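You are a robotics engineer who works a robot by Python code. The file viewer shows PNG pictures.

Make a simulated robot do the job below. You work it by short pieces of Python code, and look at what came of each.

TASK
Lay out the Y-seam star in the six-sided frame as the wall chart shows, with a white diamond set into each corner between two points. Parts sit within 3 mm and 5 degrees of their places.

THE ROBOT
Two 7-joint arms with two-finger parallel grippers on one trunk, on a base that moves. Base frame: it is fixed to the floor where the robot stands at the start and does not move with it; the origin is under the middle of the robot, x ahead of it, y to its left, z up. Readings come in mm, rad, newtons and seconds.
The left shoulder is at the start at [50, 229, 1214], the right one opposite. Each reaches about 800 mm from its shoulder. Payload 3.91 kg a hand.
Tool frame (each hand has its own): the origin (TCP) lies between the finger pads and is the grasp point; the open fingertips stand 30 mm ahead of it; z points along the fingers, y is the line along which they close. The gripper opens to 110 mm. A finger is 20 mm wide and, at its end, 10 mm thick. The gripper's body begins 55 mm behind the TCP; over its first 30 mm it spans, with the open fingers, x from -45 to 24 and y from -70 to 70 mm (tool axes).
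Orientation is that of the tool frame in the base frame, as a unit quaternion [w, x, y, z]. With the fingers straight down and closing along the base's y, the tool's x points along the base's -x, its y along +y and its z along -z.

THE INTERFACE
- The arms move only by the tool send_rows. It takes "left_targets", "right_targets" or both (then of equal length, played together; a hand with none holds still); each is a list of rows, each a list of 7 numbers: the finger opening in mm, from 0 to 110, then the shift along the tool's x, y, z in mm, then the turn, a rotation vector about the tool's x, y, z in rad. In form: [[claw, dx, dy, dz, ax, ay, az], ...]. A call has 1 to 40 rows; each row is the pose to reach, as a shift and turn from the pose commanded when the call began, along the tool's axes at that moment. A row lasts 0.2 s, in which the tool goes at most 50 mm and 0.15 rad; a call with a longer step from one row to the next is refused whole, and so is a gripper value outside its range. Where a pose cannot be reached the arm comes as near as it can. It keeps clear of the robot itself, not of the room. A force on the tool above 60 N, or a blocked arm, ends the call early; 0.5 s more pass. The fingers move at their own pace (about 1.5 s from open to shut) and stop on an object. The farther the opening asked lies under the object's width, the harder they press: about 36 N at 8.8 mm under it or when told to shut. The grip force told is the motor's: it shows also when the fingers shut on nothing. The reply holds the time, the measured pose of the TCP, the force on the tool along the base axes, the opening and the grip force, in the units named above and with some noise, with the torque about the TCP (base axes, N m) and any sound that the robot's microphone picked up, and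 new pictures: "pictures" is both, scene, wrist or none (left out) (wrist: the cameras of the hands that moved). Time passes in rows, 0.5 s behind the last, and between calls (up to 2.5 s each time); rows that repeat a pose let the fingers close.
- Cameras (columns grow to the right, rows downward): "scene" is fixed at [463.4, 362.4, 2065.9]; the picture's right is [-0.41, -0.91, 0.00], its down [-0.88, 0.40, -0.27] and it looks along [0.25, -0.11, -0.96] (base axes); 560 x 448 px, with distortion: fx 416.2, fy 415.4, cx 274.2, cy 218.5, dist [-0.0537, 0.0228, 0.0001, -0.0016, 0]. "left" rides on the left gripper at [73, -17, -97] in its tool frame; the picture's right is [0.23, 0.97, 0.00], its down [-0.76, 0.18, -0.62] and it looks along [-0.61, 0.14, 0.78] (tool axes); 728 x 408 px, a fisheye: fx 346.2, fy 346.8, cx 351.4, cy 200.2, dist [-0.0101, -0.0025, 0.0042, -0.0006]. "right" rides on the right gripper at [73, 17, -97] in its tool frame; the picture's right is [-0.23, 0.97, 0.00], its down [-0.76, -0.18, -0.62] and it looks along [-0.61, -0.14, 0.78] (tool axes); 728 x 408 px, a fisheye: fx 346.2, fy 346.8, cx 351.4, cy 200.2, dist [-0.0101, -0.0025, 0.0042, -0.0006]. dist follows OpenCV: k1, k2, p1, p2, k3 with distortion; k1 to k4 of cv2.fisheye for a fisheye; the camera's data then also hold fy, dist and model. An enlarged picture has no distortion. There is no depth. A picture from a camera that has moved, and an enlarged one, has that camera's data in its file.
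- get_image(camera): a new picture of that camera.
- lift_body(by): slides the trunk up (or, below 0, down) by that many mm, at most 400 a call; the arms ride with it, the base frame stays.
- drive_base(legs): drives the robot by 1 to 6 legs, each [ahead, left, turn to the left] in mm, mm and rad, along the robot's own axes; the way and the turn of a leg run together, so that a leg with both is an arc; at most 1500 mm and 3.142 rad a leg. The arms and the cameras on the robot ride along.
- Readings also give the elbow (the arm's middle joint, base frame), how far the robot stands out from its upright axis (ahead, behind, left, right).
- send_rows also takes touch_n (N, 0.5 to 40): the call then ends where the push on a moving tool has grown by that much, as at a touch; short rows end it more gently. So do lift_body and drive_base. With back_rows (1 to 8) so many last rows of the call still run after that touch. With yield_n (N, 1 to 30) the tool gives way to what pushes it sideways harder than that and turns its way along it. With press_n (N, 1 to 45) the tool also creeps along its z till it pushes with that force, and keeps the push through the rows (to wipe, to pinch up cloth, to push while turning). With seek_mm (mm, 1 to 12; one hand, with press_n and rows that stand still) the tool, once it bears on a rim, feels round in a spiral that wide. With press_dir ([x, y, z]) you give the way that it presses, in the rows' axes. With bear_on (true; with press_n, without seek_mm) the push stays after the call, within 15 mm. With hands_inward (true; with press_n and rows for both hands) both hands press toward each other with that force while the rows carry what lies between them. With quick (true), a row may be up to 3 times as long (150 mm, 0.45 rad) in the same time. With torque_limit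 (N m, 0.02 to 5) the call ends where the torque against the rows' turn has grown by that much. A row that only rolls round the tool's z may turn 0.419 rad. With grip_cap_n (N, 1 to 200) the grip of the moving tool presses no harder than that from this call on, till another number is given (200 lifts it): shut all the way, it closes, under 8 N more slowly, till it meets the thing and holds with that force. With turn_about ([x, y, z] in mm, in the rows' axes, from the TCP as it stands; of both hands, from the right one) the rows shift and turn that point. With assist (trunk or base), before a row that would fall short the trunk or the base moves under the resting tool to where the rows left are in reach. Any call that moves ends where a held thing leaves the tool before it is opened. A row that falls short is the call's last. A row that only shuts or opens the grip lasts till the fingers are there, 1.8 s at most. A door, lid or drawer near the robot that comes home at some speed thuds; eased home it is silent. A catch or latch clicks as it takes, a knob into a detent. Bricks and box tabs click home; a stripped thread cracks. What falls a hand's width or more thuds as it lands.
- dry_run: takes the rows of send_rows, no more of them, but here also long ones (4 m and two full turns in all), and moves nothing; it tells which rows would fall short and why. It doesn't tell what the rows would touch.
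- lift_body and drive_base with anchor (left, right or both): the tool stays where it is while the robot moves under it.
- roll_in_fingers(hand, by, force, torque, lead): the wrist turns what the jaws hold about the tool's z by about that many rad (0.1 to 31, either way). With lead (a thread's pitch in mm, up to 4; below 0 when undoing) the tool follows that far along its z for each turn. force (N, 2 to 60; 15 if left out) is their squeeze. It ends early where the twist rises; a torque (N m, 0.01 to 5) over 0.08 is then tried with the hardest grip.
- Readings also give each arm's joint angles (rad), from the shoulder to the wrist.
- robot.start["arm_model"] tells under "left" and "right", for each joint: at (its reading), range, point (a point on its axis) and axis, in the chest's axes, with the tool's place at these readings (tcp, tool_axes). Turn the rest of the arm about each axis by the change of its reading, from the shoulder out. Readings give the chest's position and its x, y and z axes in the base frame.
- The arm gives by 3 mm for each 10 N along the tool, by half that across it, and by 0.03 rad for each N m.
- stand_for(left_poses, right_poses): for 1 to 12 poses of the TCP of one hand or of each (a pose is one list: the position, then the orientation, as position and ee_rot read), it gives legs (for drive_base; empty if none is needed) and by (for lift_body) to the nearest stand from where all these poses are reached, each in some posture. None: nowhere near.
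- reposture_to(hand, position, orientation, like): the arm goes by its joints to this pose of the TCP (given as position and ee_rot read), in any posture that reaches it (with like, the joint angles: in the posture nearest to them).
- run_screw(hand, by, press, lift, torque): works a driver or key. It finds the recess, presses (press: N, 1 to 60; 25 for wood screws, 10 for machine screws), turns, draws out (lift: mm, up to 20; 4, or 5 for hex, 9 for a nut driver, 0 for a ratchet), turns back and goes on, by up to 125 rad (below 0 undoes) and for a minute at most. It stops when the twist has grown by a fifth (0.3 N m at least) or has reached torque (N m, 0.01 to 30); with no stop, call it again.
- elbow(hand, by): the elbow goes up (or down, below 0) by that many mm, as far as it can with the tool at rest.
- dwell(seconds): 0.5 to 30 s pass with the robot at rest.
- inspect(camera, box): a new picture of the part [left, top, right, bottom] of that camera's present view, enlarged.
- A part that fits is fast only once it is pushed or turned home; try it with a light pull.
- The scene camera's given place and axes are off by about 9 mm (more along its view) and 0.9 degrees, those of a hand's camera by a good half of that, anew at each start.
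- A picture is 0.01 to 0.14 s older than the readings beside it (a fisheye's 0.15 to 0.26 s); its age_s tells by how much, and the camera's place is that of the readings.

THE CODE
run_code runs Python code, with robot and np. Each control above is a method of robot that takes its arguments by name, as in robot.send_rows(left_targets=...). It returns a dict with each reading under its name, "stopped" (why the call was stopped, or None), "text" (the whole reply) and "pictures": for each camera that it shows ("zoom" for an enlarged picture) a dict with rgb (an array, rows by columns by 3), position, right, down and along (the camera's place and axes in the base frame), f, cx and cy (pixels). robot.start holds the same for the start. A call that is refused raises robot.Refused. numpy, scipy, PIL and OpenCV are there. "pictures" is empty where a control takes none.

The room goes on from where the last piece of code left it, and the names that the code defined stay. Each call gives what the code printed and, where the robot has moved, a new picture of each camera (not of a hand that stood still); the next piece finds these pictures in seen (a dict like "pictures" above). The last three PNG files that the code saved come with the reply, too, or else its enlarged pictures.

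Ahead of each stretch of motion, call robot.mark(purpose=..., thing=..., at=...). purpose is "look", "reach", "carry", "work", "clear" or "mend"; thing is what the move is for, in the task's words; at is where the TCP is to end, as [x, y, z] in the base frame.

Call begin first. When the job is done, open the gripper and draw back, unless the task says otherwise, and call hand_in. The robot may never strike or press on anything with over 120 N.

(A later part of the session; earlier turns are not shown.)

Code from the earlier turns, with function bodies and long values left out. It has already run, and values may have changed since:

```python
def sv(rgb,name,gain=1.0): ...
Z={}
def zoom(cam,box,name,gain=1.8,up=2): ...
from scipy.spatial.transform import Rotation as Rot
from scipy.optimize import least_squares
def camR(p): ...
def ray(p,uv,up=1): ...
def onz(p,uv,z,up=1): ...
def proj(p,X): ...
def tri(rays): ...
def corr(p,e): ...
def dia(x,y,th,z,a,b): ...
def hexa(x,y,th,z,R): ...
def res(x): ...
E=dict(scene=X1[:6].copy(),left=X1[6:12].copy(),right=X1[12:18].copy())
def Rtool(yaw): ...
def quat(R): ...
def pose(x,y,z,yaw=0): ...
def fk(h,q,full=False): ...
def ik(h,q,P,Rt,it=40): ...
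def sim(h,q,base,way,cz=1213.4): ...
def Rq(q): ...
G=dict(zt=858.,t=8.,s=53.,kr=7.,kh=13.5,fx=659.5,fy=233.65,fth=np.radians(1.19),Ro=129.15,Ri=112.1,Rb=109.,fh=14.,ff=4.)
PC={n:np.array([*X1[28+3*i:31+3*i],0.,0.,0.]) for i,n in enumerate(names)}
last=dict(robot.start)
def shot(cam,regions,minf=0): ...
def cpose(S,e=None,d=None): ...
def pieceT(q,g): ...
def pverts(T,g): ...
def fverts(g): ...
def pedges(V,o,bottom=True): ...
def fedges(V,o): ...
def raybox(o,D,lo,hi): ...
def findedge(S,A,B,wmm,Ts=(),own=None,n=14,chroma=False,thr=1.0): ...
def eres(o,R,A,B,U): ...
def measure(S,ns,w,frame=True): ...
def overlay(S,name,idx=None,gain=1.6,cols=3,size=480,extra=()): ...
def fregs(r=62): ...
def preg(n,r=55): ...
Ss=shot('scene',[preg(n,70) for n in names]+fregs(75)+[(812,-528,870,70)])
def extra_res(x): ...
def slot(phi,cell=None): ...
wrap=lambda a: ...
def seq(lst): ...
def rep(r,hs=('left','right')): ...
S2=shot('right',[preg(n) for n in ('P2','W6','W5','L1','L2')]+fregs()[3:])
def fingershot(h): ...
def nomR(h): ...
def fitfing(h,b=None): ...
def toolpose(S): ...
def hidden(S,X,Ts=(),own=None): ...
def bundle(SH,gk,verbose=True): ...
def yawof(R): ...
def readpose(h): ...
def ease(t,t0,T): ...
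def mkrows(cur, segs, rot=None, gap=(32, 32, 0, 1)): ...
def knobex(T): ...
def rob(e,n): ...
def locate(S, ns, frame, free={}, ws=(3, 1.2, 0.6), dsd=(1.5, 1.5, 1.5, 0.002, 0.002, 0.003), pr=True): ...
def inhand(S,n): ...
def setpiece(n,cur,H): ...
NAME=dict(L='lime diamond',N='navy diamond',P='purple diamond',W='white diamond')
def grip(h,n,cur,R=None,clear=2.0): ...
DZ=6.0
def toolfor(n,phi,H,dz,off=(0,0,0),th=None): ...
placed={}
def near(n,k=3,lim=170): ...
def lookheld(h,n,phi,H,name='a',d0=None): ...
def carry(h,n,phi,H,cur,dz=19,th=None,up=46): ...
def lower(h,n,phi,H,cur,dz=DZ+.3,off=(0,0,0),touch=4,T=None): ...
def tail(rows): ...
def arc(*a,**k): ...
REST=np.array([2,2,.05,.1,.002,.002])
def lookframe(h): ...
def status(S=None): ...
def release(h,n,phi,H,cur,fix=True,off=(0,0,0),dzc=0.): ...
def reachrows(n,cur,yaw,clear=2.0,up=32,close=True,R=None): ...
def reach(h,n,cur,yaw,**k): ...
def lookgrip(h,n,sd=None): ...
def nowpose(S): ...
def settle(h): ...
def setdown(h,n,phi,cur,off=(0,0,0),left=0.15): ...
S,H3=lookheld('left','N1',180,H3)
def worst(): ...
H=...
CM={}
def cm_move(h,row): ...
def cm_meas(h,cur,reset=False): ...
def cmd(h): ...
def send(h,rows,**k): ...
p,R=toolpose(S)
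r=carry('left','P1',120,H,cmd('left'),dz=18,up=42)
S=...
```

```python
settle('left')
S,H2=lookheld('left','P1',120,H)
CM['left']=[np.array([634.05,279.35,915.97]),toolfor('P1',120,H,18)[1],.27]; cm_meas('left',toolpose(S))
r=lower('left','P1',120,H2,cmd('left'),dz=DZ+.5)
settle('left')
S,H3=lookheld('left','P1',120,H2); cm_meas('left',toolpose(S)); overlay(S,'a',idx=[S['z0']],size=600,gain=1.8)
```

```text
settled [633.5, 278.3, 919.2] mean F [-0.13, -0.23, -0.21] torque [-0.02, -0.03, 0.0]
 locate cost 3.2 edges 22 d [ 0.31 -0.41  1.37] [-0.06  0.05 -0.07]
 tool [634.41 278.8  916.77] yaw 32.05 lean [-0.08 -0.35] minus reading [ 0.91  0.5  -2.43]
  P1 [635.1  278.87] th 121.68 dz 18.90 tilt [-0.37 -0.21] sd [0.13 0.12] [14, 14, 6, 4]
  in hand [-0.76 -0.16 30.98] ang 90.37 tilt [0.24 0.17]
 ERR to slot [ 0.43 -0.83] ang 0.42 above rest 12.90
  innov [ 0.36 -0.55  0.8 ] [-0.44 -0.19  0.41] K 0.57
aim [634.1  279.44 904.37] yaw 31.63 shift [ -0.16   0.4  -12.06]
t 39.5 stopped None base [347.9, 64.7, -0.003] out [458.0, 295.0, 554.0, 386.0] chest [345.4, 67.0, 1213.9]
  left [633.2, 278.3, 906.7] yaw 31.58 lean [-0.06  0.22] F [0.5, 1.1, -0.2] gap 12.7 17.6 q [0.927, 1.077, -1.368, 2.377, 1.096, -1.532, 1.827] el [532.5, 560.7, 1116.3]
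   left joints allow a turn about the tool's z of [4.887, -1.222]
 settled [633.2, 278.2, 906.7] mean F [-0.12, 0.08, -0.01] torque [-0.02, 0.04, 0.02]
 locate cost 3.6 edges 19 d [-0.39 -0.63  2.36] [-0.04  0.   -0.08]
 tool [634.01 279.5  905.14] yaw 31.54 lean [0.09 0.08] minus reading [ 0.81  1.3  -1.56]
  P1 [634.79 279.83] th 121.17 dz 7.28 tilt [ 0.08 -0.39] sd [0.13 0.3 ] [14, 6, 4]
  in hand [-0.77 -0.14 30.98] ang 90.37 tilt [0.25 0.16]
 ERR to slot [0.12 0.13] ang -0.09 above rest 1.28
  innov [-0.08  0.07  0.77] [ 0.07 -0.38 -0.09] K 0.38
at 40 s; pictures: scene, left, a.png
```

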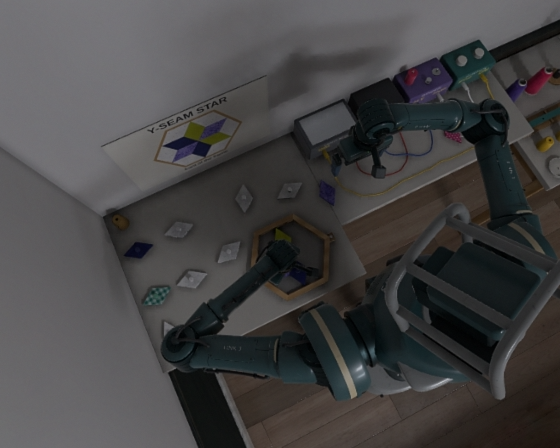

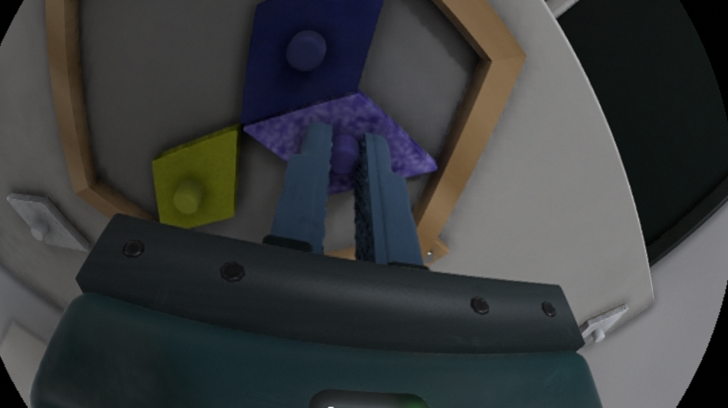

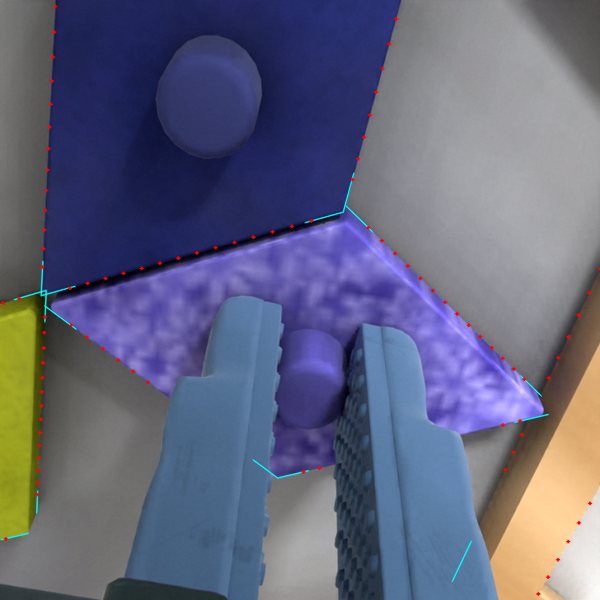

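```python
r=release('left','P1',120,H3,toolpose(S),fix=False)
S=lookframe('left'); print(toolpose(S)[0],yawof(toolpose(S)[1])); overlay(S,'a',idx=[0],size=300,gain=1.8)
for k,uv in (('e',(286,888)),('e',(2,150)),('d',(282,888)),('d',(3,157)),('d',(345,1))): print('wall',onz(corr(Z[k],E['scene']),uv,858.4,2))
print(PC['N2'],PC['W1'],'vase',onz(corr(Z['d'],E['scene']),(185,215),870,2))
rows,P=reachrows('N2',cmd('left'),87); print(robot.dry_run(left_targets=rows)['text'])
```

```text
t 40.6 stopped None base [347.9, 64.7, -0.003] out [458.0, 295.0, 553.0, 386.0] chest [345.4, 67.0, 1213.9]
  left [633.2, 278.1, 906.7] yaw 31.58 lean [-0.06  0.22] F [-0.4, 0.3, -0.1] gap 29.5 0.1 q [0.927, 1.075, -1.368, 2.377, 1.096, -1.532, 1.827] el [528.1, 560.1, 1119.4]
   left_mean force [-0.6, 0.17, -0.22]
   right_mean force [0.01, 0.24, 0.14]
   left joints allow a turn about the tool's z of [4.887, -1.222]
   L1 0 err [0.34 0.47] ang 0.12 dz 6.03 [6, 12, 14, 10]
   N1 180 err [0.28 0.15] ang -0.38 dz 6.04 [14, 14, 14, 14]
   P1 120 err [0.24 0.25] ang -0.07 dz 6.01 [14, 5, 6]
[634.08 279.47 905.22] 31.510826900501154
wall [550.57 695.89 858.4 ]
wall [794.94 700.92 858.4 ]
wall [749.8  699.56 858.4 ]
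wall [1012.1   704.25  858.4 ]
wall [1015.5   584.31  858.4 ]
[865.79 638.5    1.52   0.     0.     0.  ] [594.37 634.4    0.14   0.     0.     0.  ] vase [963.33 653.59 870.  ]
every row is in reach
at 41 s; pictures: scene, left, a.png
```

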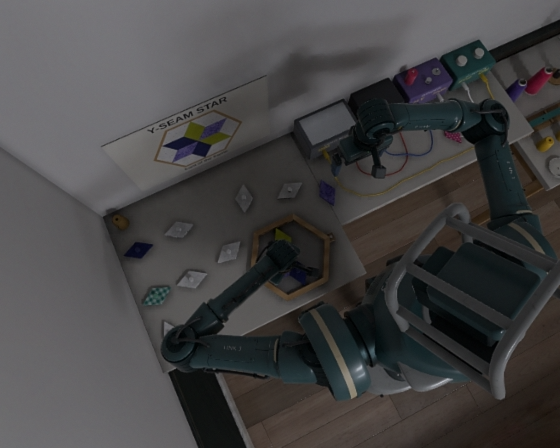

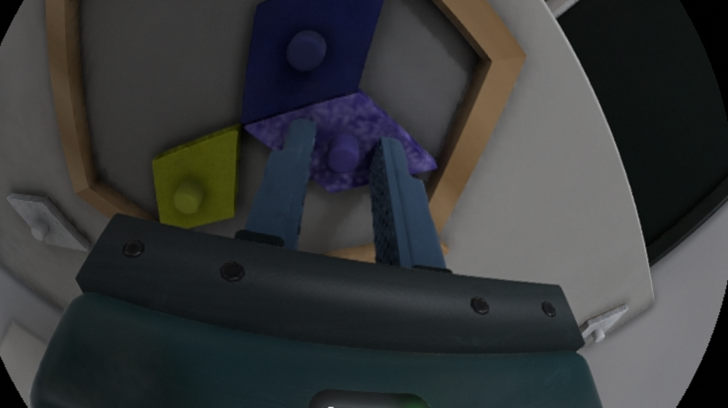

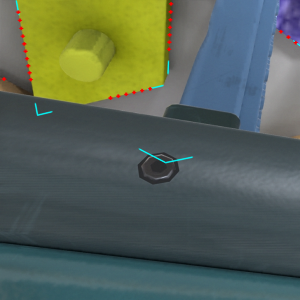

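```python
r=reach('left','N2',cmd('left'),87,clear=2.5)
if r:
    S,H=lookgrip('left','N2'); cm_meas('left',toolpose(S)); overlay(S,'a',cols=4,size=400,gain=1.8)
```

```text
aim [865.79 638.5  899.39] 23 rows
every row is in reach
t 46.5 stopped None base [347.9, 64.7, -0.003] out [577.0, 295.0, 615.0, 385.0] chest [345.1, 67.4, 1212.4]
  left [864.5, 637.8, 901.4] yaw 87.00 lean [0.   0.16] F [0.7, 0.1, 0.4] gap 12.3 18.7 q [1.168, 0.899, -1.157, 0.625, 1.347, -1.426, 1.206] el [590.8, 526.4, 1137.9]
   left joints allow a turn about the tool's z of [4.189, -1.745]
 before [865.79 638.5 ] 86.85
 locate cost 0.6 edges 5 d [-0.83 -0.28  0.1 ] [-0.01 -0.01 -0.05]
 tool [865.55 638.47 898.88] yaw 86.98 lean [-0.09  0.24] minus reading [ 1.05  0.67 -2.52]
  N2 [865.64 638.31] th 86.85 dz -0.03 tilt [-0.02 -0.  ] sd [0.67 0.41] [4, 14, 14]
  in hand [ 0.29 -0.16 32.02] ang -179.87 tilt [-0.25  0.11]
  innov [-0.23 -0.03 -0.5 ] [ 0.24  0.09 -0.02] K 0.64
at 47 s; pictures: scene, left, a.png
```

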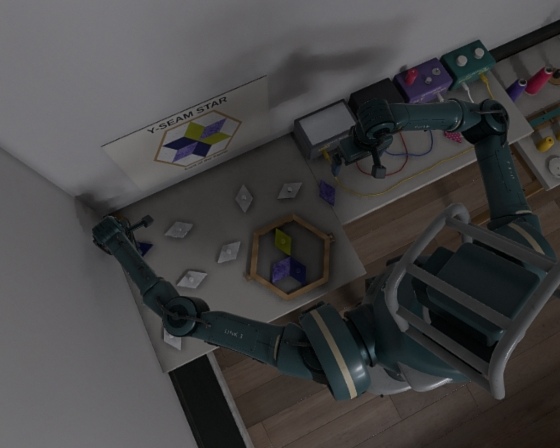

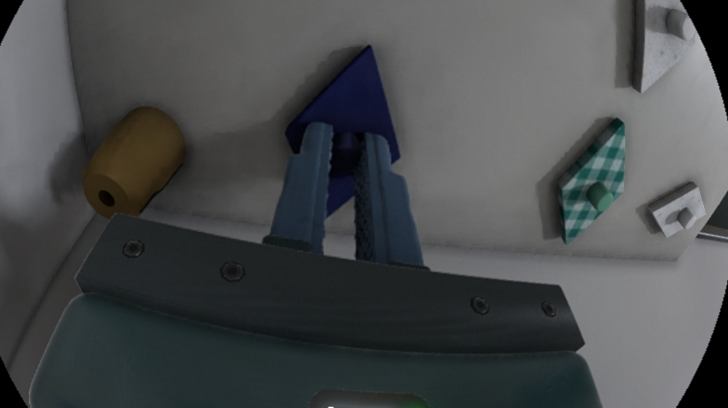

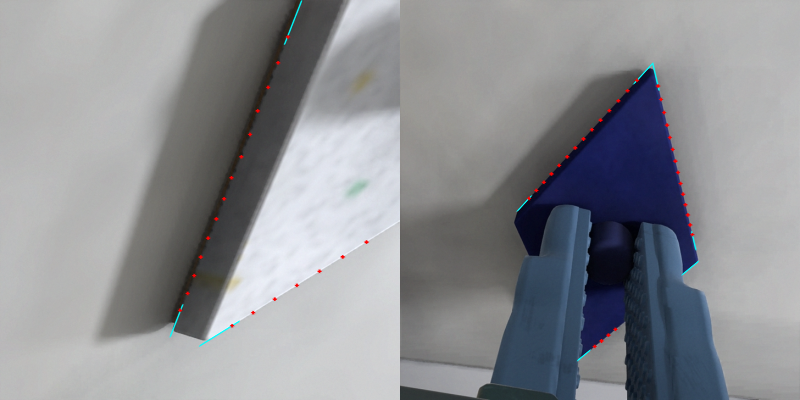

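```python
def gaps(q,n):
    # seam widths at both ends of each edge that has a laid neighbour or the rim
    V=pverts(pieceT(np.r_[q,DZ,0,0],G),G)[:4,:2]; out=[]
    Fv=fverts(G)[12:18,:2]; segs=[(Fv[(i+1)%6],Fv[i],'F') for i in range(6)]
    for m in placed:
        if m!=n:
            U=pverts(pieceT(PC[m],G),G)[:4,:2]; segs+=[(U[i],U[(i+1)%4],m) for i in range(4)]
    for i in range(4):
        a,b=V[i],V[(i+1)%4]; t=(b-a)/np.linalg.norm(b-a)
        for c,d,m in segs:
            L=np.linalg.norm(d-c); u=(d-c)/L; nn=np.array([u[1],-u[0]]); mid=(a+b)/2-c
            if t@u<-.98 and abs(mid@nn)<6 and 0<mid@u<L: out.append((m,(a+(b-a)*.05-c)@nn,(a+(b-a)*.95-c)@nn))
    return out
def bestoff(n,phi):
    s=slot(phi); g0=(G['Rb']/2-G['s'])*.866
    def f(x):
        g=gaps(np.r_[s[:2]+x[:2],np.radians(s[2]+x[2])],n)
        return np.r_[[v-(g0*.6 if m=='F' else g0) for m,*vv in g for v in vv],x*(.7 if phi%60==0 else .1)]
    x=least_squares(f,np.zeros(3)).x; print(' off',x,'seams',[(m,round(a,2),round(b,2)) for m,a,b in [(m,float(a),float(b)) for m,a,b in gaps(np.r_[s[:2]+x[:2],np.radians(s[2]+x[2])],n)]]); return x
def seams(n): print(' seams now',[(m,round(float(a),2),round(float(b),2)) for m,a,b in gaps(PC[n][:3],n)])
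def bring(h,n,phi,H,up=42,th=None):
    global S
    r=carry(h,n,phi,H,cmd(h),dz=18,up=up,th=th)
    if not r or r['stopped']: return None
    settle(h); S,H2=lookheld(h,n,phi,H); cm_meas(h,toolpose(S)); overlay(S,'a',idx=[S['z0']],size=600,gain=1.8); return H2
def putin(h,n,phi,H,off=None,dz=.3):
    global S
    off=bestoff(n,phi) if off is None else off
    r=lower(h,n,phi,H,cmd(h),dz=DZ+dz,off=off); settle(h)
    S,H3=lookheld(h,n,phi,H); cm_meas(h,toolpose(S)); seams(n); overlay(S,'b',idx=[S['z0']],size=600,gain=1.8); return H3
def same(H,H2): return H2 is not None and np.linalg.norm(H[0]-H2[0])<.8 and np.linalg.norm(Rot.from_matrix(H[1].T@H2[1]).as_rotvec())<.02
H2=bring('left','N2',60,H)
if same(H,H2): H3=putin('left','N2',60,H2)
```

```text
aim [682.43 280.94 916.91] yaw 61.39 21 rows
every row is in reach
t 51.0 stopped None base [347.9, 64.7, -0.003] out [458.0, 295.0, 546.0, 386.0] chest [347.0, 67.3, 1213.0]
  left [681.1, 280.5, 919.6] yaw 61.34 lean [0.2  0.12] F [0.8, 0.2, 0.1] gap 12.3 18.8 q [0.995, 1.019, -1.316, 2.236, 1.187, -1.56, 2.25] el [548.0, 549.5, 1119.3]
   left joints allow a turn about the tool's z of [5.236, -0.698]
 settled [681.0, 280.6, 919.7] mean F [-0.05, 0.0, -0.04] torque [-0.03, -0.01, 0.03]
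 locate cost 8.0 edges 25 d [-1.18 -0.94  0.72] [ 0.01 -0.08  0.01]
 tool [681.83 281.49 918.45] yaw 61.41 lean [0.22 0.09] minus reading [ 0.83  0.89 -1.25]
  N2 [681.9 281.2] th 61.32 dz 19.55 tilt [-0.16 -0.21] sd [0.12 0.13] [4, 14, 14]
  in hand [ 0.32 -0.12 32.01] ang -179.91 tilt [-0.22  0.11]
 ERR to slot [-0.54  0.44] ang 0.06 above rest 13.55
  innov [-0.6   0.55  1.54] [-0.18 -0.19  0.02] K 0.65
 off [0.15 0.24 0.02] seams [('P1', 1.07, 1.14), ('L1', 1.15, 1.06)]
aim [682.64 281.2  905.2 ] yaw 61.37 shift [  0.6   -0.09 -12.71]
t 53.0 stopped None base [347.9, 64.7, -0.003] out [458.0, 295.0, 543.0, 386.0] chest [347.0, 67.3, 1213.0]
  left [682.0, 281.1, 906.0] yaw 61.44 lean [-0.39  0.43] F [-0.3, 0.3, 0.5] gap 12.3 18.8 q [0.972, 1.004, -1.332, 2.208, 1.159, -1.545, 2.243] el [546.8, 549.1, 1117.5]
   left joints allow a turn about the tool's z of [5.236, -1.047]
 settled [682.1, 281.2, 905.9] mean F [0.41, -0.17, 0.15] torque [0.0, -0.02, 0.04]
 locate cost 5.4 edges 23 d [-2.08 -1.18  1.2 ] [0.04 0.03 0.01]
 tool [682.73 280.63 905.02] yaw 61.40 lean [-0.19  0.36] minus reading [ 0.63 -0.57 -0.88]
  N2 [682.59 280.48] th 61.21 dz 6.11 tilt [0.11 0.2 ] sd [0.13 0.37] [4, 14]
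  in hand [ 0.32 -0.14 32.02] ang -179.81 tilt [-0.22  0.11]
 ERR to slot [ 0.15 -0.29] ang -0.06 above rest 0.11
  innov [ 0.09 -0.58 -0.18] [0.11 0.19 0.02] K 0.41
 seams now [('P1', 1.06, 1.07), ('L1', 0.75, 0.6)]
at 54 s; pictures: scene, left, a.png, b.png
```

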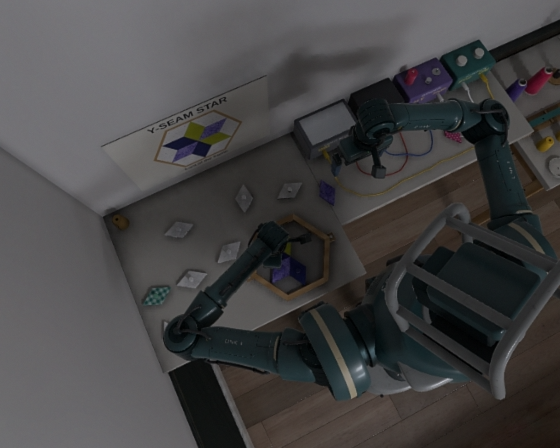

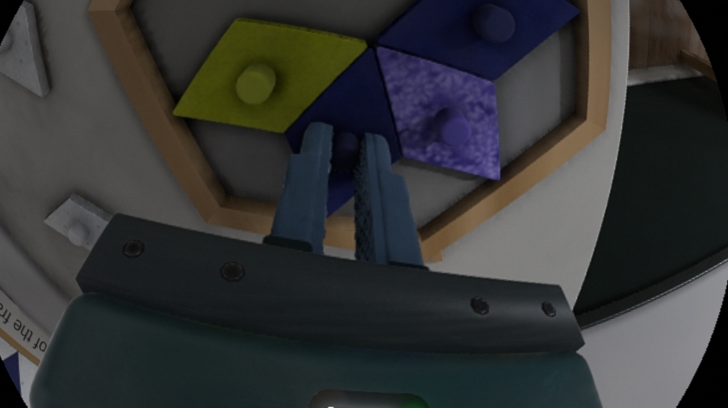

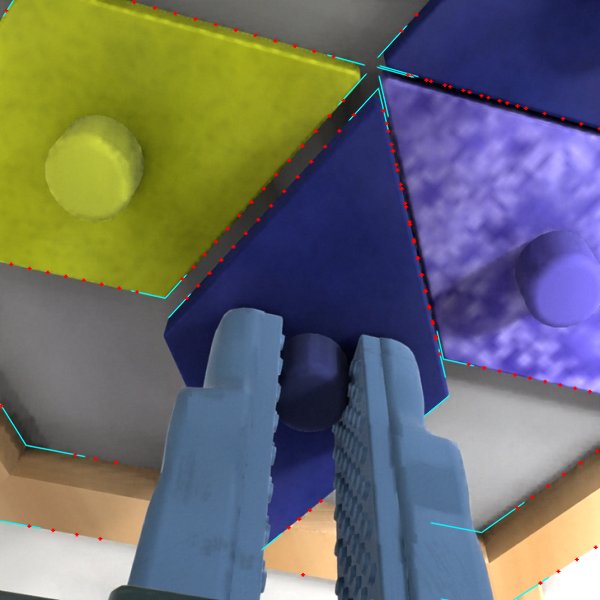

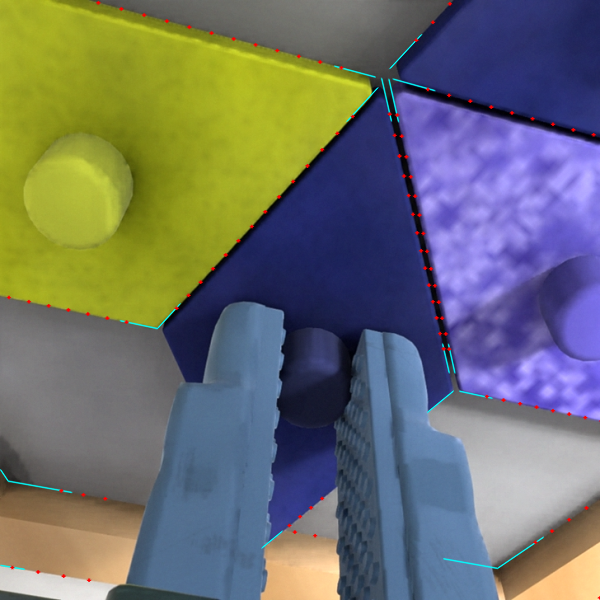

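```python
r=release('left','N2',60,H3,toolpose(S),fix=False)
S=lookframe('left')
def fit6(n,Ss_,ws=(4,2,1,.6),sd=np.array([8,8,.1,5,.15,.15])):
    q0=PC[n].copy(); Ss_=[dict(s) for s in Ss_]
    for w in ws:
        for s in Ss_: measure(s,[n],w,False)
        def f(x):
            V=pverts(pieceT(x,G),G); r=[]
            for s in Ss_:
                o,R=cpose(s); r+=[rob(eres(o,R,V[i],V[j],U)/.3/max(w,1),len(U))*max(w,1) for _,i,j,U in s['obs']]
            return np.concatenate(r+[(x-q0)/sd])
        s_=least_squares(f,PC[n],x_scale='jac'); PC[n]=s_.x
    print(n,PC[n][:2],np.degrees(PC[n][2]),PC[n][3],np.degrees(PC[n][4:]),s_.cost); return Ss_
P=np.array([onz(corr(Z['p'],E['scene']),uv,871,2) for uv in [(316,610),(474,349),(832,368),(678,630)]]); PC['L2'][:2]=P.mean(0)[:2]
a,b=fit6('L2',[Ss,S2]); overlay(a,'a',idx=[0],size=600); overlay(b,'b',idx=[0],size=600)
sim('right',last['right_joint angles'],(345,67,0),[(811,-522,930,-35),(811,-522,902,-35),(811,-522,950,-35),(636,197,950,-65),(636,197,905,-65),(791,50,899,20),(684,198,905,-38),(845,152,899,0),(589,196,905,21)])
```

```text
t 54.3 stopped None base [347.9, 64.7, -0.003] out [458.0, 295.0, 543.0, 386.0] chest [347.0, 67.3, 1213.0]
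  left [682.1, 281.3, 905.9] yaw 61.44 lean [-0.39  0.43] F [0.3, 0.1, 0.3] gap 30.6 0.0 q [0.972, 1.005, -1.332, 2.208, 1.159, -1.543, 2.241] el [547.6, 548.1, 1114.1]
   left_mean force [0.15, 0.09, -0.01]
   right_mean force [-0.21, 0.02, -0.05]
   left joints allow a turn about the tool's z of [5.236, -1.047]
   L1 0 err [0.31 0.43] ang 0.01 dz 6.04 [14, 12, 14, 14]
   N1 180 err [0.32 0.18] ang -0.36 dz 6.01 [14, 14, 14, 14]
   P1 120 err [0.25 0.2 ] ang -0.04 dz 6.01 [14, 13, 13]
   N2 60 err [0.22 0.  ] ang -0.15 dz 6.01 [9, 12, 7]
L2 [ 813.97 -522.32] 91.02285830646285 -3.011172416527203 [-0.38 -0.12] 3.9142223573878248
[ 811. -522.  930.  -35.] err 0.0 q [ 1.15  1.17 -1.24  0.97 -1.67  1.43 -2.74] elbow [ 525. -440. 1163.] maxy -290
[ 811. -522.  902.  -35.] err 0.0 q [ 1.11  1.14 -1.25  0.93 -1.66  1.37 -2.76] elbow [ 530. -435. 1153.] maxy -435
[ 811. -522.  950.  -35.] err 0.0 q [ 1.19  1.18 -1.24  1.   -1.68  1.48 -2.74] elbow [ 523. -442. 1169.] maxy -436
[636. 197. 950. -65.] err 0.0 q [ 1.13 -0.15 -1.45  1.67 -2.    1.78 -0.26] elbow [ 670.  -97. 1085.] maxy -97
[636. 197. 905. -65.] err 0.0 q [ 1.07 -0.13 -1.53  1.63 -2.07  1.7  -0.29] elbow [ 662. -101. 1067.] maxy -97
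[791.  50. 899.  20.] err 0.0 q [ 1.29  0.28 -1.6   1.54 -1.84  1.46 -2.22] elbow [ 686. -229. 1128.] maxy -113
[684. 198. 905. -38.] err 0.0 q [ 1.17 -0.13 -1.55  1.48 -1.98  1.6  -0.88] elbow [ 675. -103. 1093.] maxy -103
[845. 152. 899.   0.] err 0.0 q [ 1.28 -0.13 -1.54  0.93 -1.85  1.46 -2.06] elbow [ 687. -101. 1127.] maxy -101
[589. 196. 905.  21.] err 0.0 q [ 1.19 -0.16 -1.69  1.74 -1.95  1.58 -1.59] elbow [ 675.  -92. 1099.] maxy -92
at 54 s; pictures: scene, left, a.png, b.png
```

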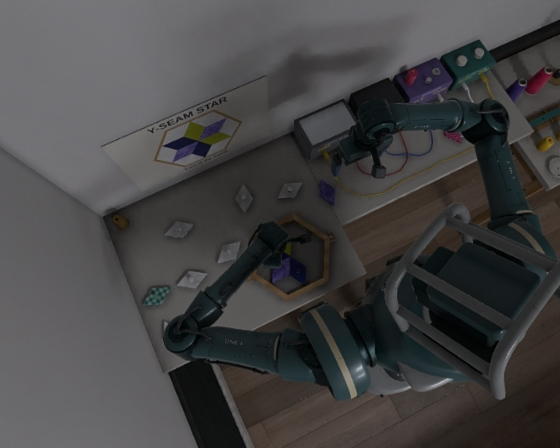

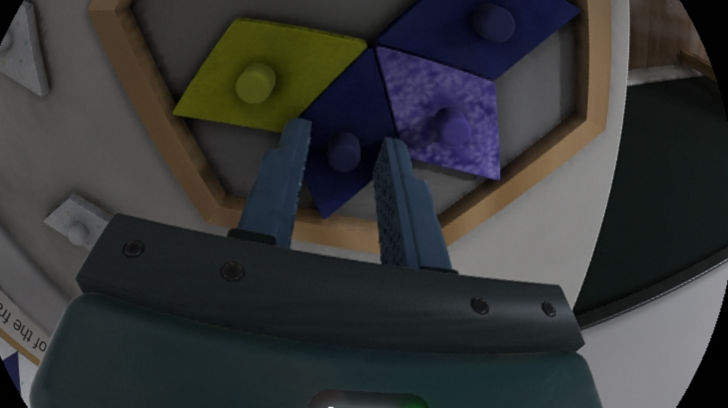

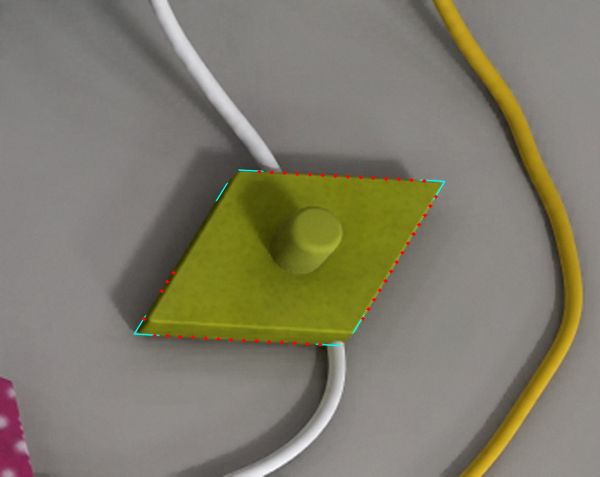

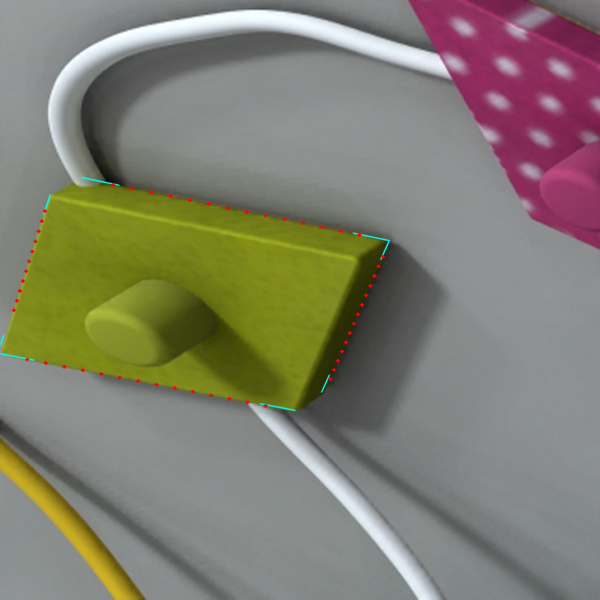

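```python
cur=toolpose(S2); CM['right']=[cur[0],cur[1],.5]; print(cur[0],readpose('right')[0])
P=np.array([*PC['L2'][:2],928.])+[-1,2,0]; d=P-cur[0]
rr=tail(mkrows(cur,[(0,4.0,[d[0],d[1],0]),(.4,4.0,[0,0,d[2]])],(0,3.0,Rtool(-37)),(32,32,0,1)))
PL=np.array([*PC['W3'][:2],G['zt']+G['t']+32+26]); rl=arc(cmd('left'),PL,Rtool(10),G['zt']+G['t']+32+38,(30,30,0,1),v=92)
print(len(rr),len(rl))
while len(rl)<len(rr): rl.append(rl[-1])
while len(rr)<len(rl): rr.append(rr[-1])
dr=robot.dry_run(left_targets=rl,right_targets=rr); print(dr['text'])
if 'would fall short' not in dr['text']:
    robot.mark(purpose='reach',thing='lime diamond',at=[float(P[0]),float(P[1]),902.])
    r=robot.send_rows(left_targets=rl,right_targets=rr); rep(r); cm_move('left',rl[-1]); cm_move('right',rr[-1])
    settle('right')
    S=shot('right',[preg('L2',58)]); PC['L2'][3]=2
    locate(S,['L2'],False,{'L2':np.array([8,8,.1,8,.1,.1])},ws=(6,3,1.2,.6),dsd=(.1,.1,.1,.0003,.0003,.0003)); inhand(S,'L2')
    overlay(S,'a',size=728,gain=1.5,extra=knobex(pieceT(PC['L2'],G)))
```

```text
[ 760.17   17.3  1148.08] [ 760.    18.3 1148.7]
23 22
every row is in reach
t 59.0 stopped None base [347.9, 64.7, -0.003] out [575.0, 295.0, 537.0, 648.0] chest [346.3, 67.1, 1212.6]
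  left [872.7, 504.4, 926.4] yaw 10.21 lean [-0.09 -0.24] F [0.5, 0.5, -1.5] gap 30.6 0.0 q [1.178, 0.96, -1.244, 1.175, 1.37, -1.489, 0.361] el [576.9, 537.4, 1144.4]
  right [813.4, -520.4, 930.2] yaw -37.09 lean [0. 0.] F [-0.2, -1.0, -0.5] gap 31.8 0.0 q [1.339, 1.182, -1.553, 0.977, -1.534, 1.358, -2.7] el [529.3, -439.6, 1181.4]
   left joints allow a turn about the tool's z of [3.316, -2.618]
   right joints allow a turn about the tool's z of [5.585, -0.175]
 settled [813.4, -520.3, 930.4] mean F [-0.17, 0.09, 0.08] torque [-0.01, 0.02, 0.03]
 locate cost 0.1 edges 4 d [-0.  0.  0.] [-0. -0. -0.]
 tool [ 813.86 -520.57  928.98] yaw -37.09 lean [0.02 0.03] minus reading [ 0.46 -0.27 -1.42]
  L2 [ 812.24 -519.84] th 91.32 dz 0.90 tilt [0.33 0.3 ] sd [0.15 0.17] [14, 7, 11, 10]
  in hand [ 1.74 -0.43 61.19] ang 51.59 tilt [-0.44 -0.05]
at 60 s; pictures: scene, right, left, a.png
```

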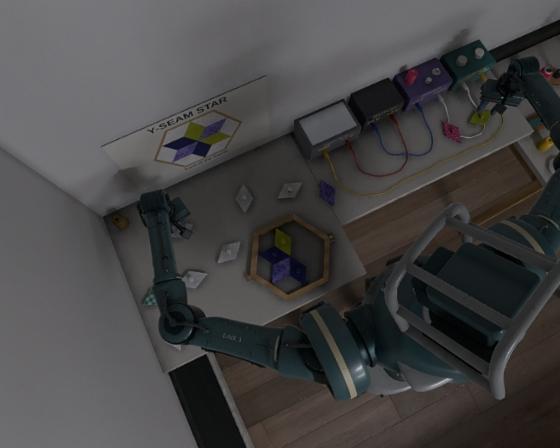

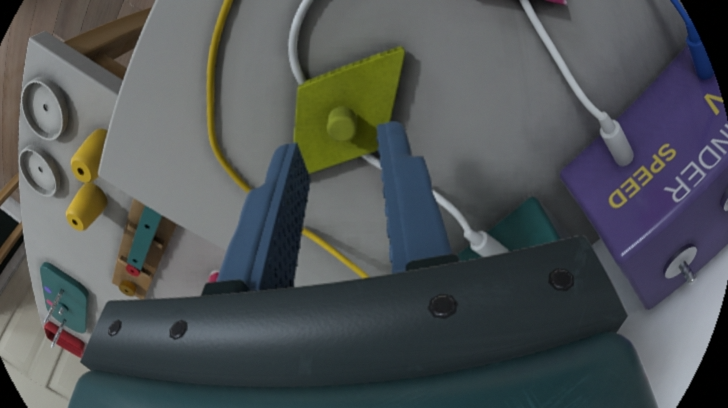

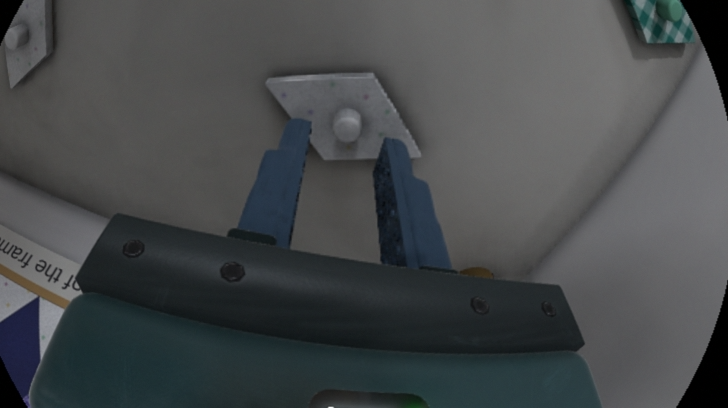

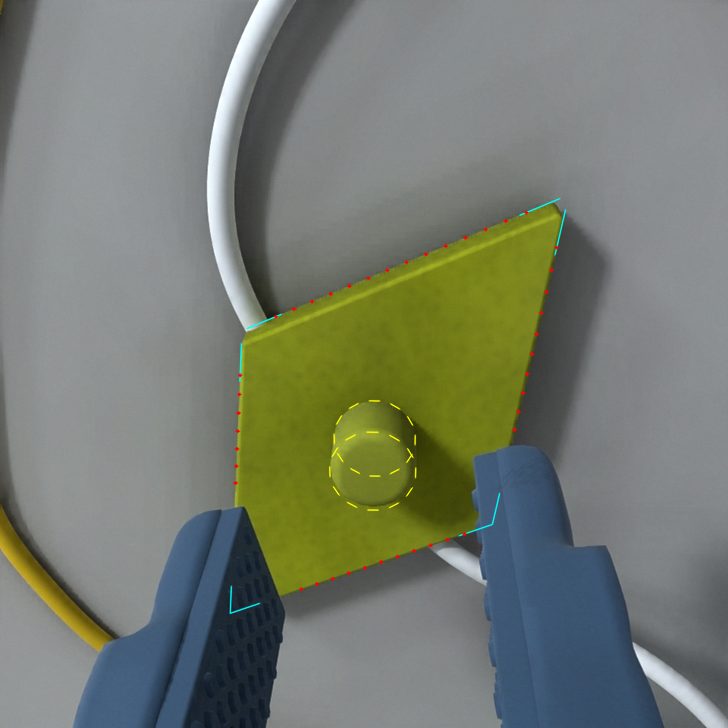

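```python
cm_meas('right',toolpose(S)); PC['L2'][4:]=0
r=grip('right','L2',cmd('right'),clear=2.2)
S=shot('right',[preg('L2',55)])
locate(S,['L2'],False,{'L2':np.array([1,1,.05,.1,.005,.005])},dsd=(1,1,1,.002,.002,.003)); H=inhand(S,'L2'); cm_meas('right',toolpose(S))
overlay(S,'a',size=600,gain=1.5)
```

```text
innov [ 0.89 -0.25  0.98] [ 0.03 -0.02 -0.09] K 0.83
t 62.0 stopped None base [347.9, 64.7, -0.003] out [575.0, 295.0, 537.0, 646.0] chest [346.2, 67.1, 1212.6]
  right [811.6, -518.3, 898.7] yaw -37.09 lean [0. 0.] F [0.6, 0.4, 0.0] gap 12.1 18.8 q [1.274, 1.155, -1.557, 0.944, -1.515, 1.293, -2.712] el [532.4, -438.9, 1168.7]
   right joints allow a turn about the tool's z of [5.585, -0.175]
 locate cost 0.3 edges 3 d [-0.15  0.55 -0.26] [-0.02 -0.01 -0.  ]
 tool [ 812.53 -519.63  899.38] yaw -37.16 lean [ 0.01 -0.03] minus reading [ 0.93 -1.33  0.68]
  L2 [ 812.18 -519.54] th 91.31 dz 0.90 tilt [-0.   -0.01] sd [0.72 0.72] [14, 4, 10]
  in hand [ 0.35 -0.12 31.6 ] ang 51.52 tilt [-0.02 -0.02]
  innov [ 0.29  0.2  -0.61] [-0.06  0.01 -0.08] K 0.47
at 62 s; pictures: scene, right, a.png
```

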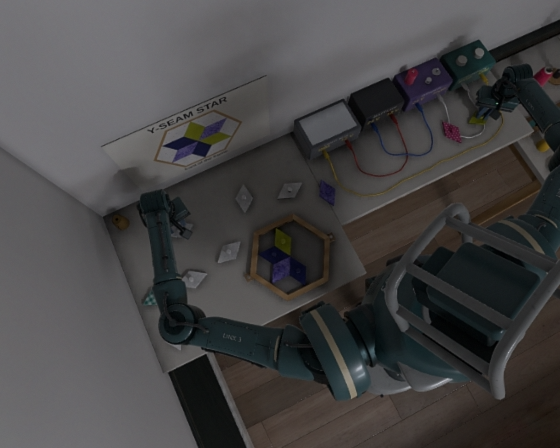

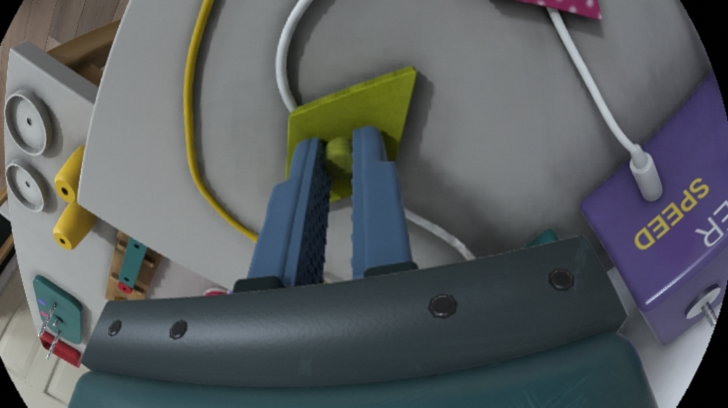

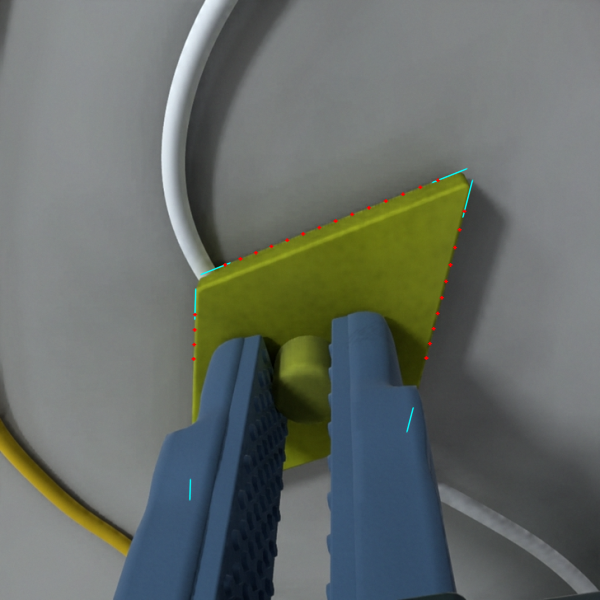

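```python
H2=bring('right','L2',240,H,up=50)
if same(H,H2): H3=putin('right','L2',240,H2)
```

```text
aim [636.75 196.69 916.48] yaw -67.21 32 rows
every row is in reach
t 68.7 stopped None base [347.9, 64.7, -0.003] out [575.0, 295.0, 537.0, 295.0] chest [346.2, 67.1, 1213.0]
  right [634.3, 195.6, 916.3] yaw -66.90 lean [0.13 0.19] F [-0.2, -0.6, -0.3] gap 12.1 19.1 q [1.271, -0.134, -1.67, 1.655, -1.873, 1.538, -0.164] el [685.1, -101.6, 1124.4]
   right joints allow a turn about the tool's z of [3.491, -2.793]
 settled [634.2, 195.6, 916.4] mean F [-0.13, -0.12, 0.07] torque [0.01, 0.01, -0.01]
 locate cost 12.0 edges 24 d [ 1.55  0.21 -0.12] [-0.03 -0.12 -0.07]
 tool [635.86 196.14 915.24] yaw -66.89 lean [0.04 0.15] minus reading [ 1.66  0.54 -1.16]
  L2 [635.68 196.6 ] th 61.57 dz 16.82 tilt [ 0.21 -0.04] sd [0.1  0.13] [14, 4, 10]
  in hand [ 0.43 -0.04 31.53] ang 51.54 tilt [-0.06 -0.03]
 ERR to slot [-0.82 -0.35] ang 0.31 above rest 10.82
  innov [-0.89 -0.55 -1.24] [ 0.17 -0.05  0.32] K 0.82
 off [ 0.02 -0.04 -0.16] seams [('N1', 1.08, 1.25)]
aim [636.72 196.57 904.72] yaw -67.36 shift [  0.7    0.33 -10.75]
t 70.6 stopped None base [347.9, 64.7, -0.003] out [575.0, 295.0, 537.0, 295.0] chest [346.2, 67.0, 1213.0]
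  right [634.8, 197.5, 905.1] yaw -67.41 lean [-0.1  -0.35] F [0.3, -0.2, 0.5] gap 12.1 18.4 q [1.257, -0.141, -1.686, 1.63, -1.881, 1.527, -0.164] el [685.8, -95.4, 1117.1]
   right joints allow a turn about the tool's z of [3.491, -2.793]
 settled [634.8, 197.5, 905.1] mean F [-0.14, 0.07, -0.39] torque [0.03, -0.03, -0.01]
 locate cost 10.8 edges 22 d [ 1.81  0.43 -0.25] [-0.03  0.03 -0.01]
 tool [636.49 197.24 905.36] yaw -67.42 lean [-0.16 -0.34] minus reading [ 1.69 -0.26  0.26]
  L2 [636.2  197.42] th 61.05 dz 6.95 tilt [-0.28  0.16] sd [0.11 0.75] [4, 10]
  in hand [ 0.42 -0.05 31.52] ang 51.53 tilt [-0.05 -0.02]
 ERR to slot [-0.3   0.47] ang -0.22 above rest 0.95
  innov [-0.23  0.67  0.64] [-0.28  0.16 -0.06] K 0.46
 seams now [('N1', 0.52, 0.64)]
at 71 s; pictures: scene, right, a.png, b.png
```

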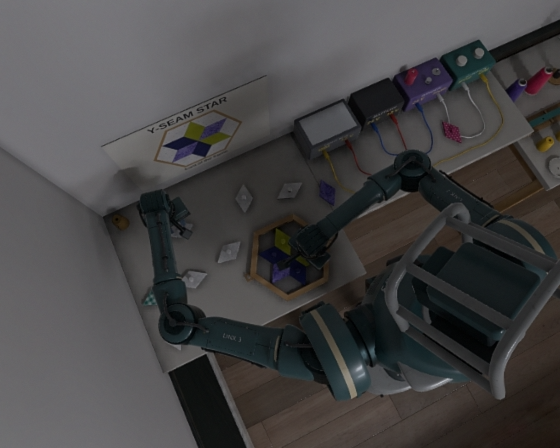

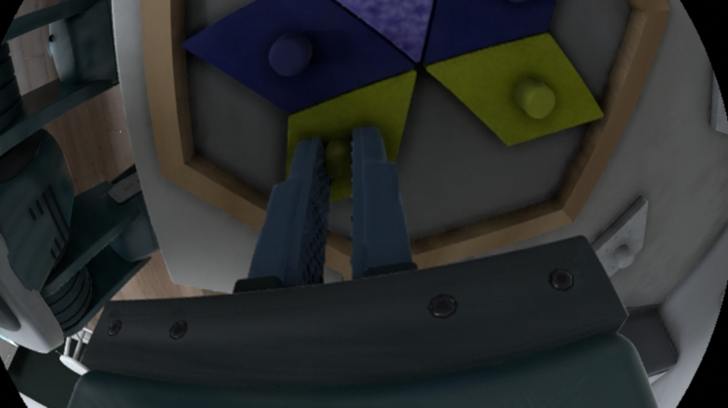

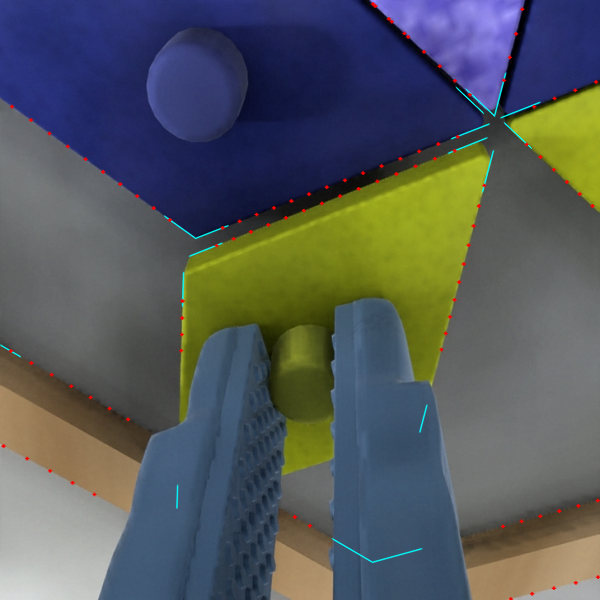

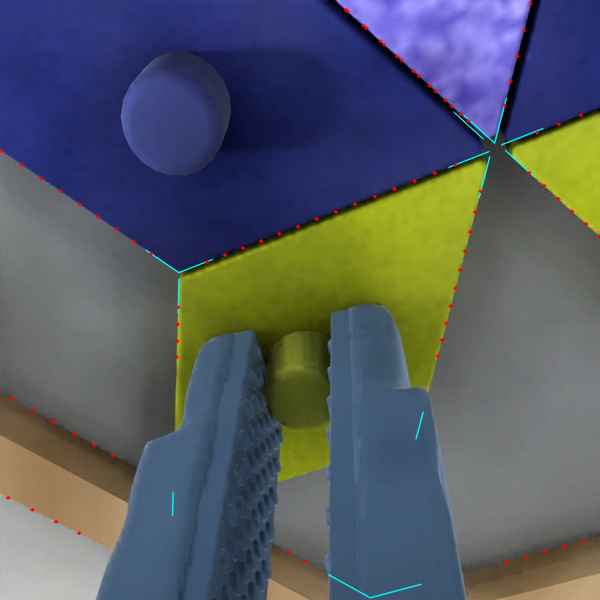

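```python
r=release('right','L2',240,H3,toolpose(S),fix=False)
S=lookframe('right')
if worst()<1.0:
    r=reach('right','P2',cmd('right'),0,clear=2.5)
    if r:
        S,H=lookgrip('right','P2'); cm_meas('right',toolpose(S)); overlay(S,'a',idx=[S['z0']],size=600,gain=1.8)
```

```text
t 71.7 stopped None base [347.9, 64.7, -0.003] out [575.0, 295.0, 537.0, 295.0] chest [346.2, 67.1, 1213.0]
  right [634.9, 197.4, 905.1] yaw -67.41 lean [-0.1  -0.35] F [-0.2, -0.2, -0.7] gap 30.4 0.2 q [1.257, -0.141, -1.686, 1.63, -1.881, 1.527, -0.164] el [685.8, -95.4, 1117.1]
   left_mean force [-0.06, 0.33, -0.45]
   right_mean force [-0.44, 0.43, 0.38]
   right joints allow a turn about the tool's z of [3.491, -2.793]
   L1 0 err [0.32 0.42] ang 0.14 dz 6.02 [14, 14, 14]
   N1 180 err [0.39 0.3 ] ang -0.27 dz 6.06 [7, 14, 14, 14]
   P1 120 err [0.15 0.07] ang -0.03 dz 6.03 [8, 14, 13]
   N2 60 err [ 0.23 -0.12] ang -0.02 dz 6.00 [14, 8]
   L2 240 err [-0.27  0.21] ang -0.27 dz 6.00 [9, 5]
aim [791.31  51.47 899.39] 20 rows
every row is in reach
t 76.8 stopped None base [347.9, 64.7, -0.003] out [575.0, 295.0, 537.0, 355.0] chest [346.2, 67.0, 1213.0]
  right [789.8, 51.4, 900.6] yaw 0.00 lean [0.23 0.11] F [0.4, -0.7, -0.6] gap 12.4 19.0 q [1.37, 0.279, -1.7, 1.552, -1.765, 1.384, -1.836] el [693.1, -223.8, 1147.1]
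   right joints allow a turn about the tool's z of [5.236, -1.047]
 before [791.31  51.47] 178.99
 locate cost 2.8 edges 9 d [1.9  1.25 0.41] [ 0.04 -0.07  0.02]
 tool [791.9   52.07 900.1 ] yaw -0.03 lean [-0.02  0.07] minus reading [ 2.1   0.67 -0.5 ]
  P2 [791.21  51.92] th 178.98 dz -0.00 tilt [-0.  0.] sd [0.2 0.2] [14, 14]
  in hand [ 0.68 -0.19 33.22] ang -179.01 tilt [0.02 0.07]
  innov [0.59 0.6  0.71] [ 0.07  0.02 -0.03] K 0.47
at 77 s; pictures: scene, right, a.png
```

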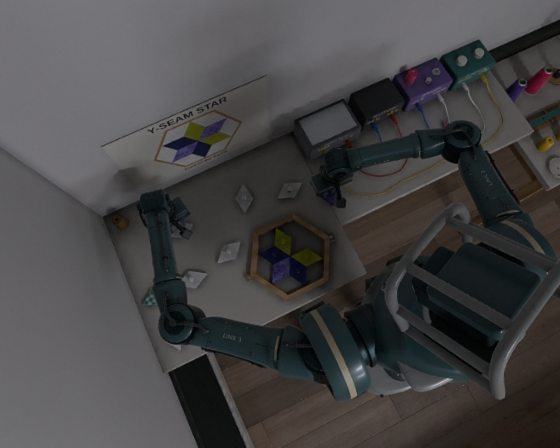

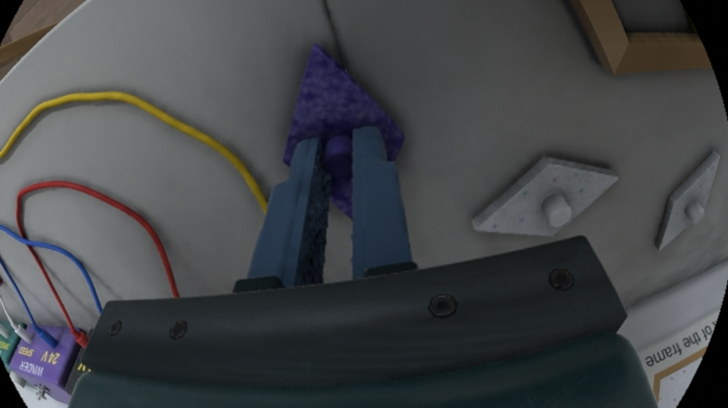

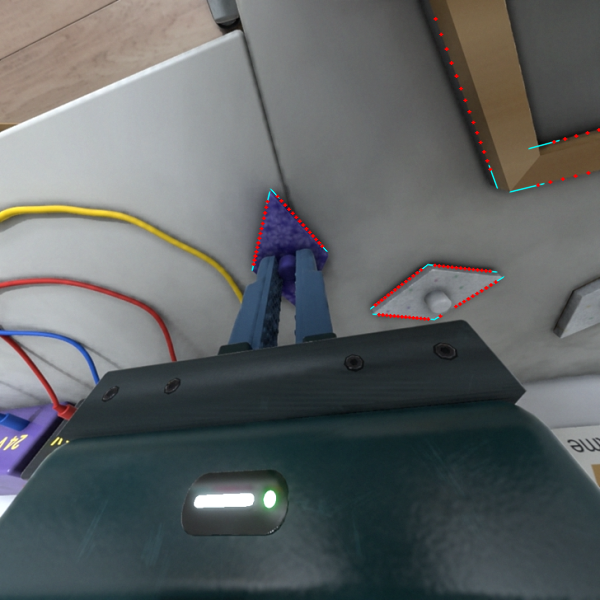

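```python
def lookscene(name=None):
    Sx=shot('scene',fregs(70)+[(G['fx'],G['fy'],873,70)]); keep={n:PC[n].copy() for n in placed}
    locate(Sx,list(placed),True,{n:REST*[.15,.15,.15,1,1,1] for n in placed},ws=(1.,.6),dsd=(.2,.2,.2,.0002,.0002,.0004),pr=False); status(Sx)
    if name: overlay(Sx,name,cols=4,size=450,gain=1.9)
    return Sx
Sx=lookscene()
H2=bring('right','P2',300,H,up=42)
if same(H,H2): H3=putin('right','P2',300,H2,dz=.1)
```

```text
L1 0 err [0.33 0.44] ang 0.23 dz 6.02 [14, 14, 14]
   N1 180 err [0.36 0.2 ] ang -0.49 dz 6.06 [3, 14, 14, 14]
   P1 120 err [0.11 0.17] ang -0.16 dz 6.03 [14, 14, 14, 14]
   N2 60 err [ 0.13 -0.23] ang -0.06 dz 6.00 [14, 9, 14, 14]
   L2 240 err [-0.24  0.25] ang -0.24 dz 6.00 [14, 14, 14]
aim [684.77 197.5  918.1 ] yaw -57.74 17 rows
every row is in reach
t 80.6 stopped None base [347.9, 64.7, -0.003] out [575.0, 295.0, 537.0, 295.0] chest [346.2, 67.0, 1213.0]
  right [682.6, 196.9, 919.2] yaw -57.49 lean [0.06 0.36] F [0.1, 0.1, 0.4] gap 12.3 19.2 q [1.319, -0.12, -1.667, 1.524, -1.82, 1.489, -0.469] el [695.2, -103.4, 1133.9]
   right joints allow a turn about the tool's z of [3.84, -2.443]
 settled [682.6, 196.9, 919.2] mean F [-0.08, 0.12, -0.25] torque [-0.02, -0.03, 0.02]
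 locate cost 3.5 edges 24 d [0.64 0.01 0.6 ] [-0.01  0.04  0.06]
 tool [684.3  196.48 917.05] yaw -57.64 lean [0.08 0.41] minus reading [ 1.7  -0.42 -2.15]
  P2 [683.8  197.25] th 121.40 dz 16.95 tilt [ 0.33 -0.07] sd [0.1  0.13] [14, 14]
  in hand [ 0.75 -0.18 33.21] ang -179.04 tilt [0.06 0.05]
 ERR to slot [-0.47 -0.75] ang 0.13 above rest 10.95
  innov [-0.47 -1.02 -1.06] [ 0.36 -0.03  0.11] K 0.43
 off [-0.11  0.47 -0.02] seams [('L1', 1.41, 1.2), ('L2', 1.17, 1.36)]
aim [684.71 197.89 906.19] yaw -57.79 shift [  0.14   0.83 -11.45]
t 82.3 stopped None base [347.9, 64.7, -0.003] out [575.0, 295.0, 537.0, 295.0] chest [346.2, 67.0, 1213.0]
  right [681.0, 197.8, 907.6] yaw -57.64 lean [ 0.25 -0.27] F [0.3, -0.4, -0.4] gap 12.3 18.7 q [1.306, -0.133, -1.688, 1.503, -1.833, 1.48, -0.469] el [691.3, -99.8, 1130.9]
   right joints allow a turn about the tool's z of [3.84, -2.443]
 settled [681.1, 197.8, 907.8] mean F [-0.1, -0.1, -0.7] torque [-0.02, 0.01, -0.03]
 locate cost 5.3 edges 23 d [ 2.11  0.95 -0.9 ] [-0.01 -0.06  0.  ]
 tool [683.52 197.42 906.16] yaw -57.62 lean [ 0.31 -0.26] minus reading [ 2.42 -0.38 -1.64]
  P2 [683.11 197.83] th 121.40 dz 6.06 tilt [-0.35 -0.31] sd [0.12 0.75] [14]
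  in hand [ 0.78 -0.2  33.2 ] ang -179.03 tilt [0.08 0.05]
 ERR to slot [-1.16 -0.18] ang 0.14 above rest 0.06
  innov [-1.18 -0.47 -0.04] [-0.34 -0.3   0.17] K 0.33
 seams now [('L1', 2.45, 2.37), ('L2', 0.0, 0.32)]
at 83 s; pictures: scene, right, a.png, b.png
```

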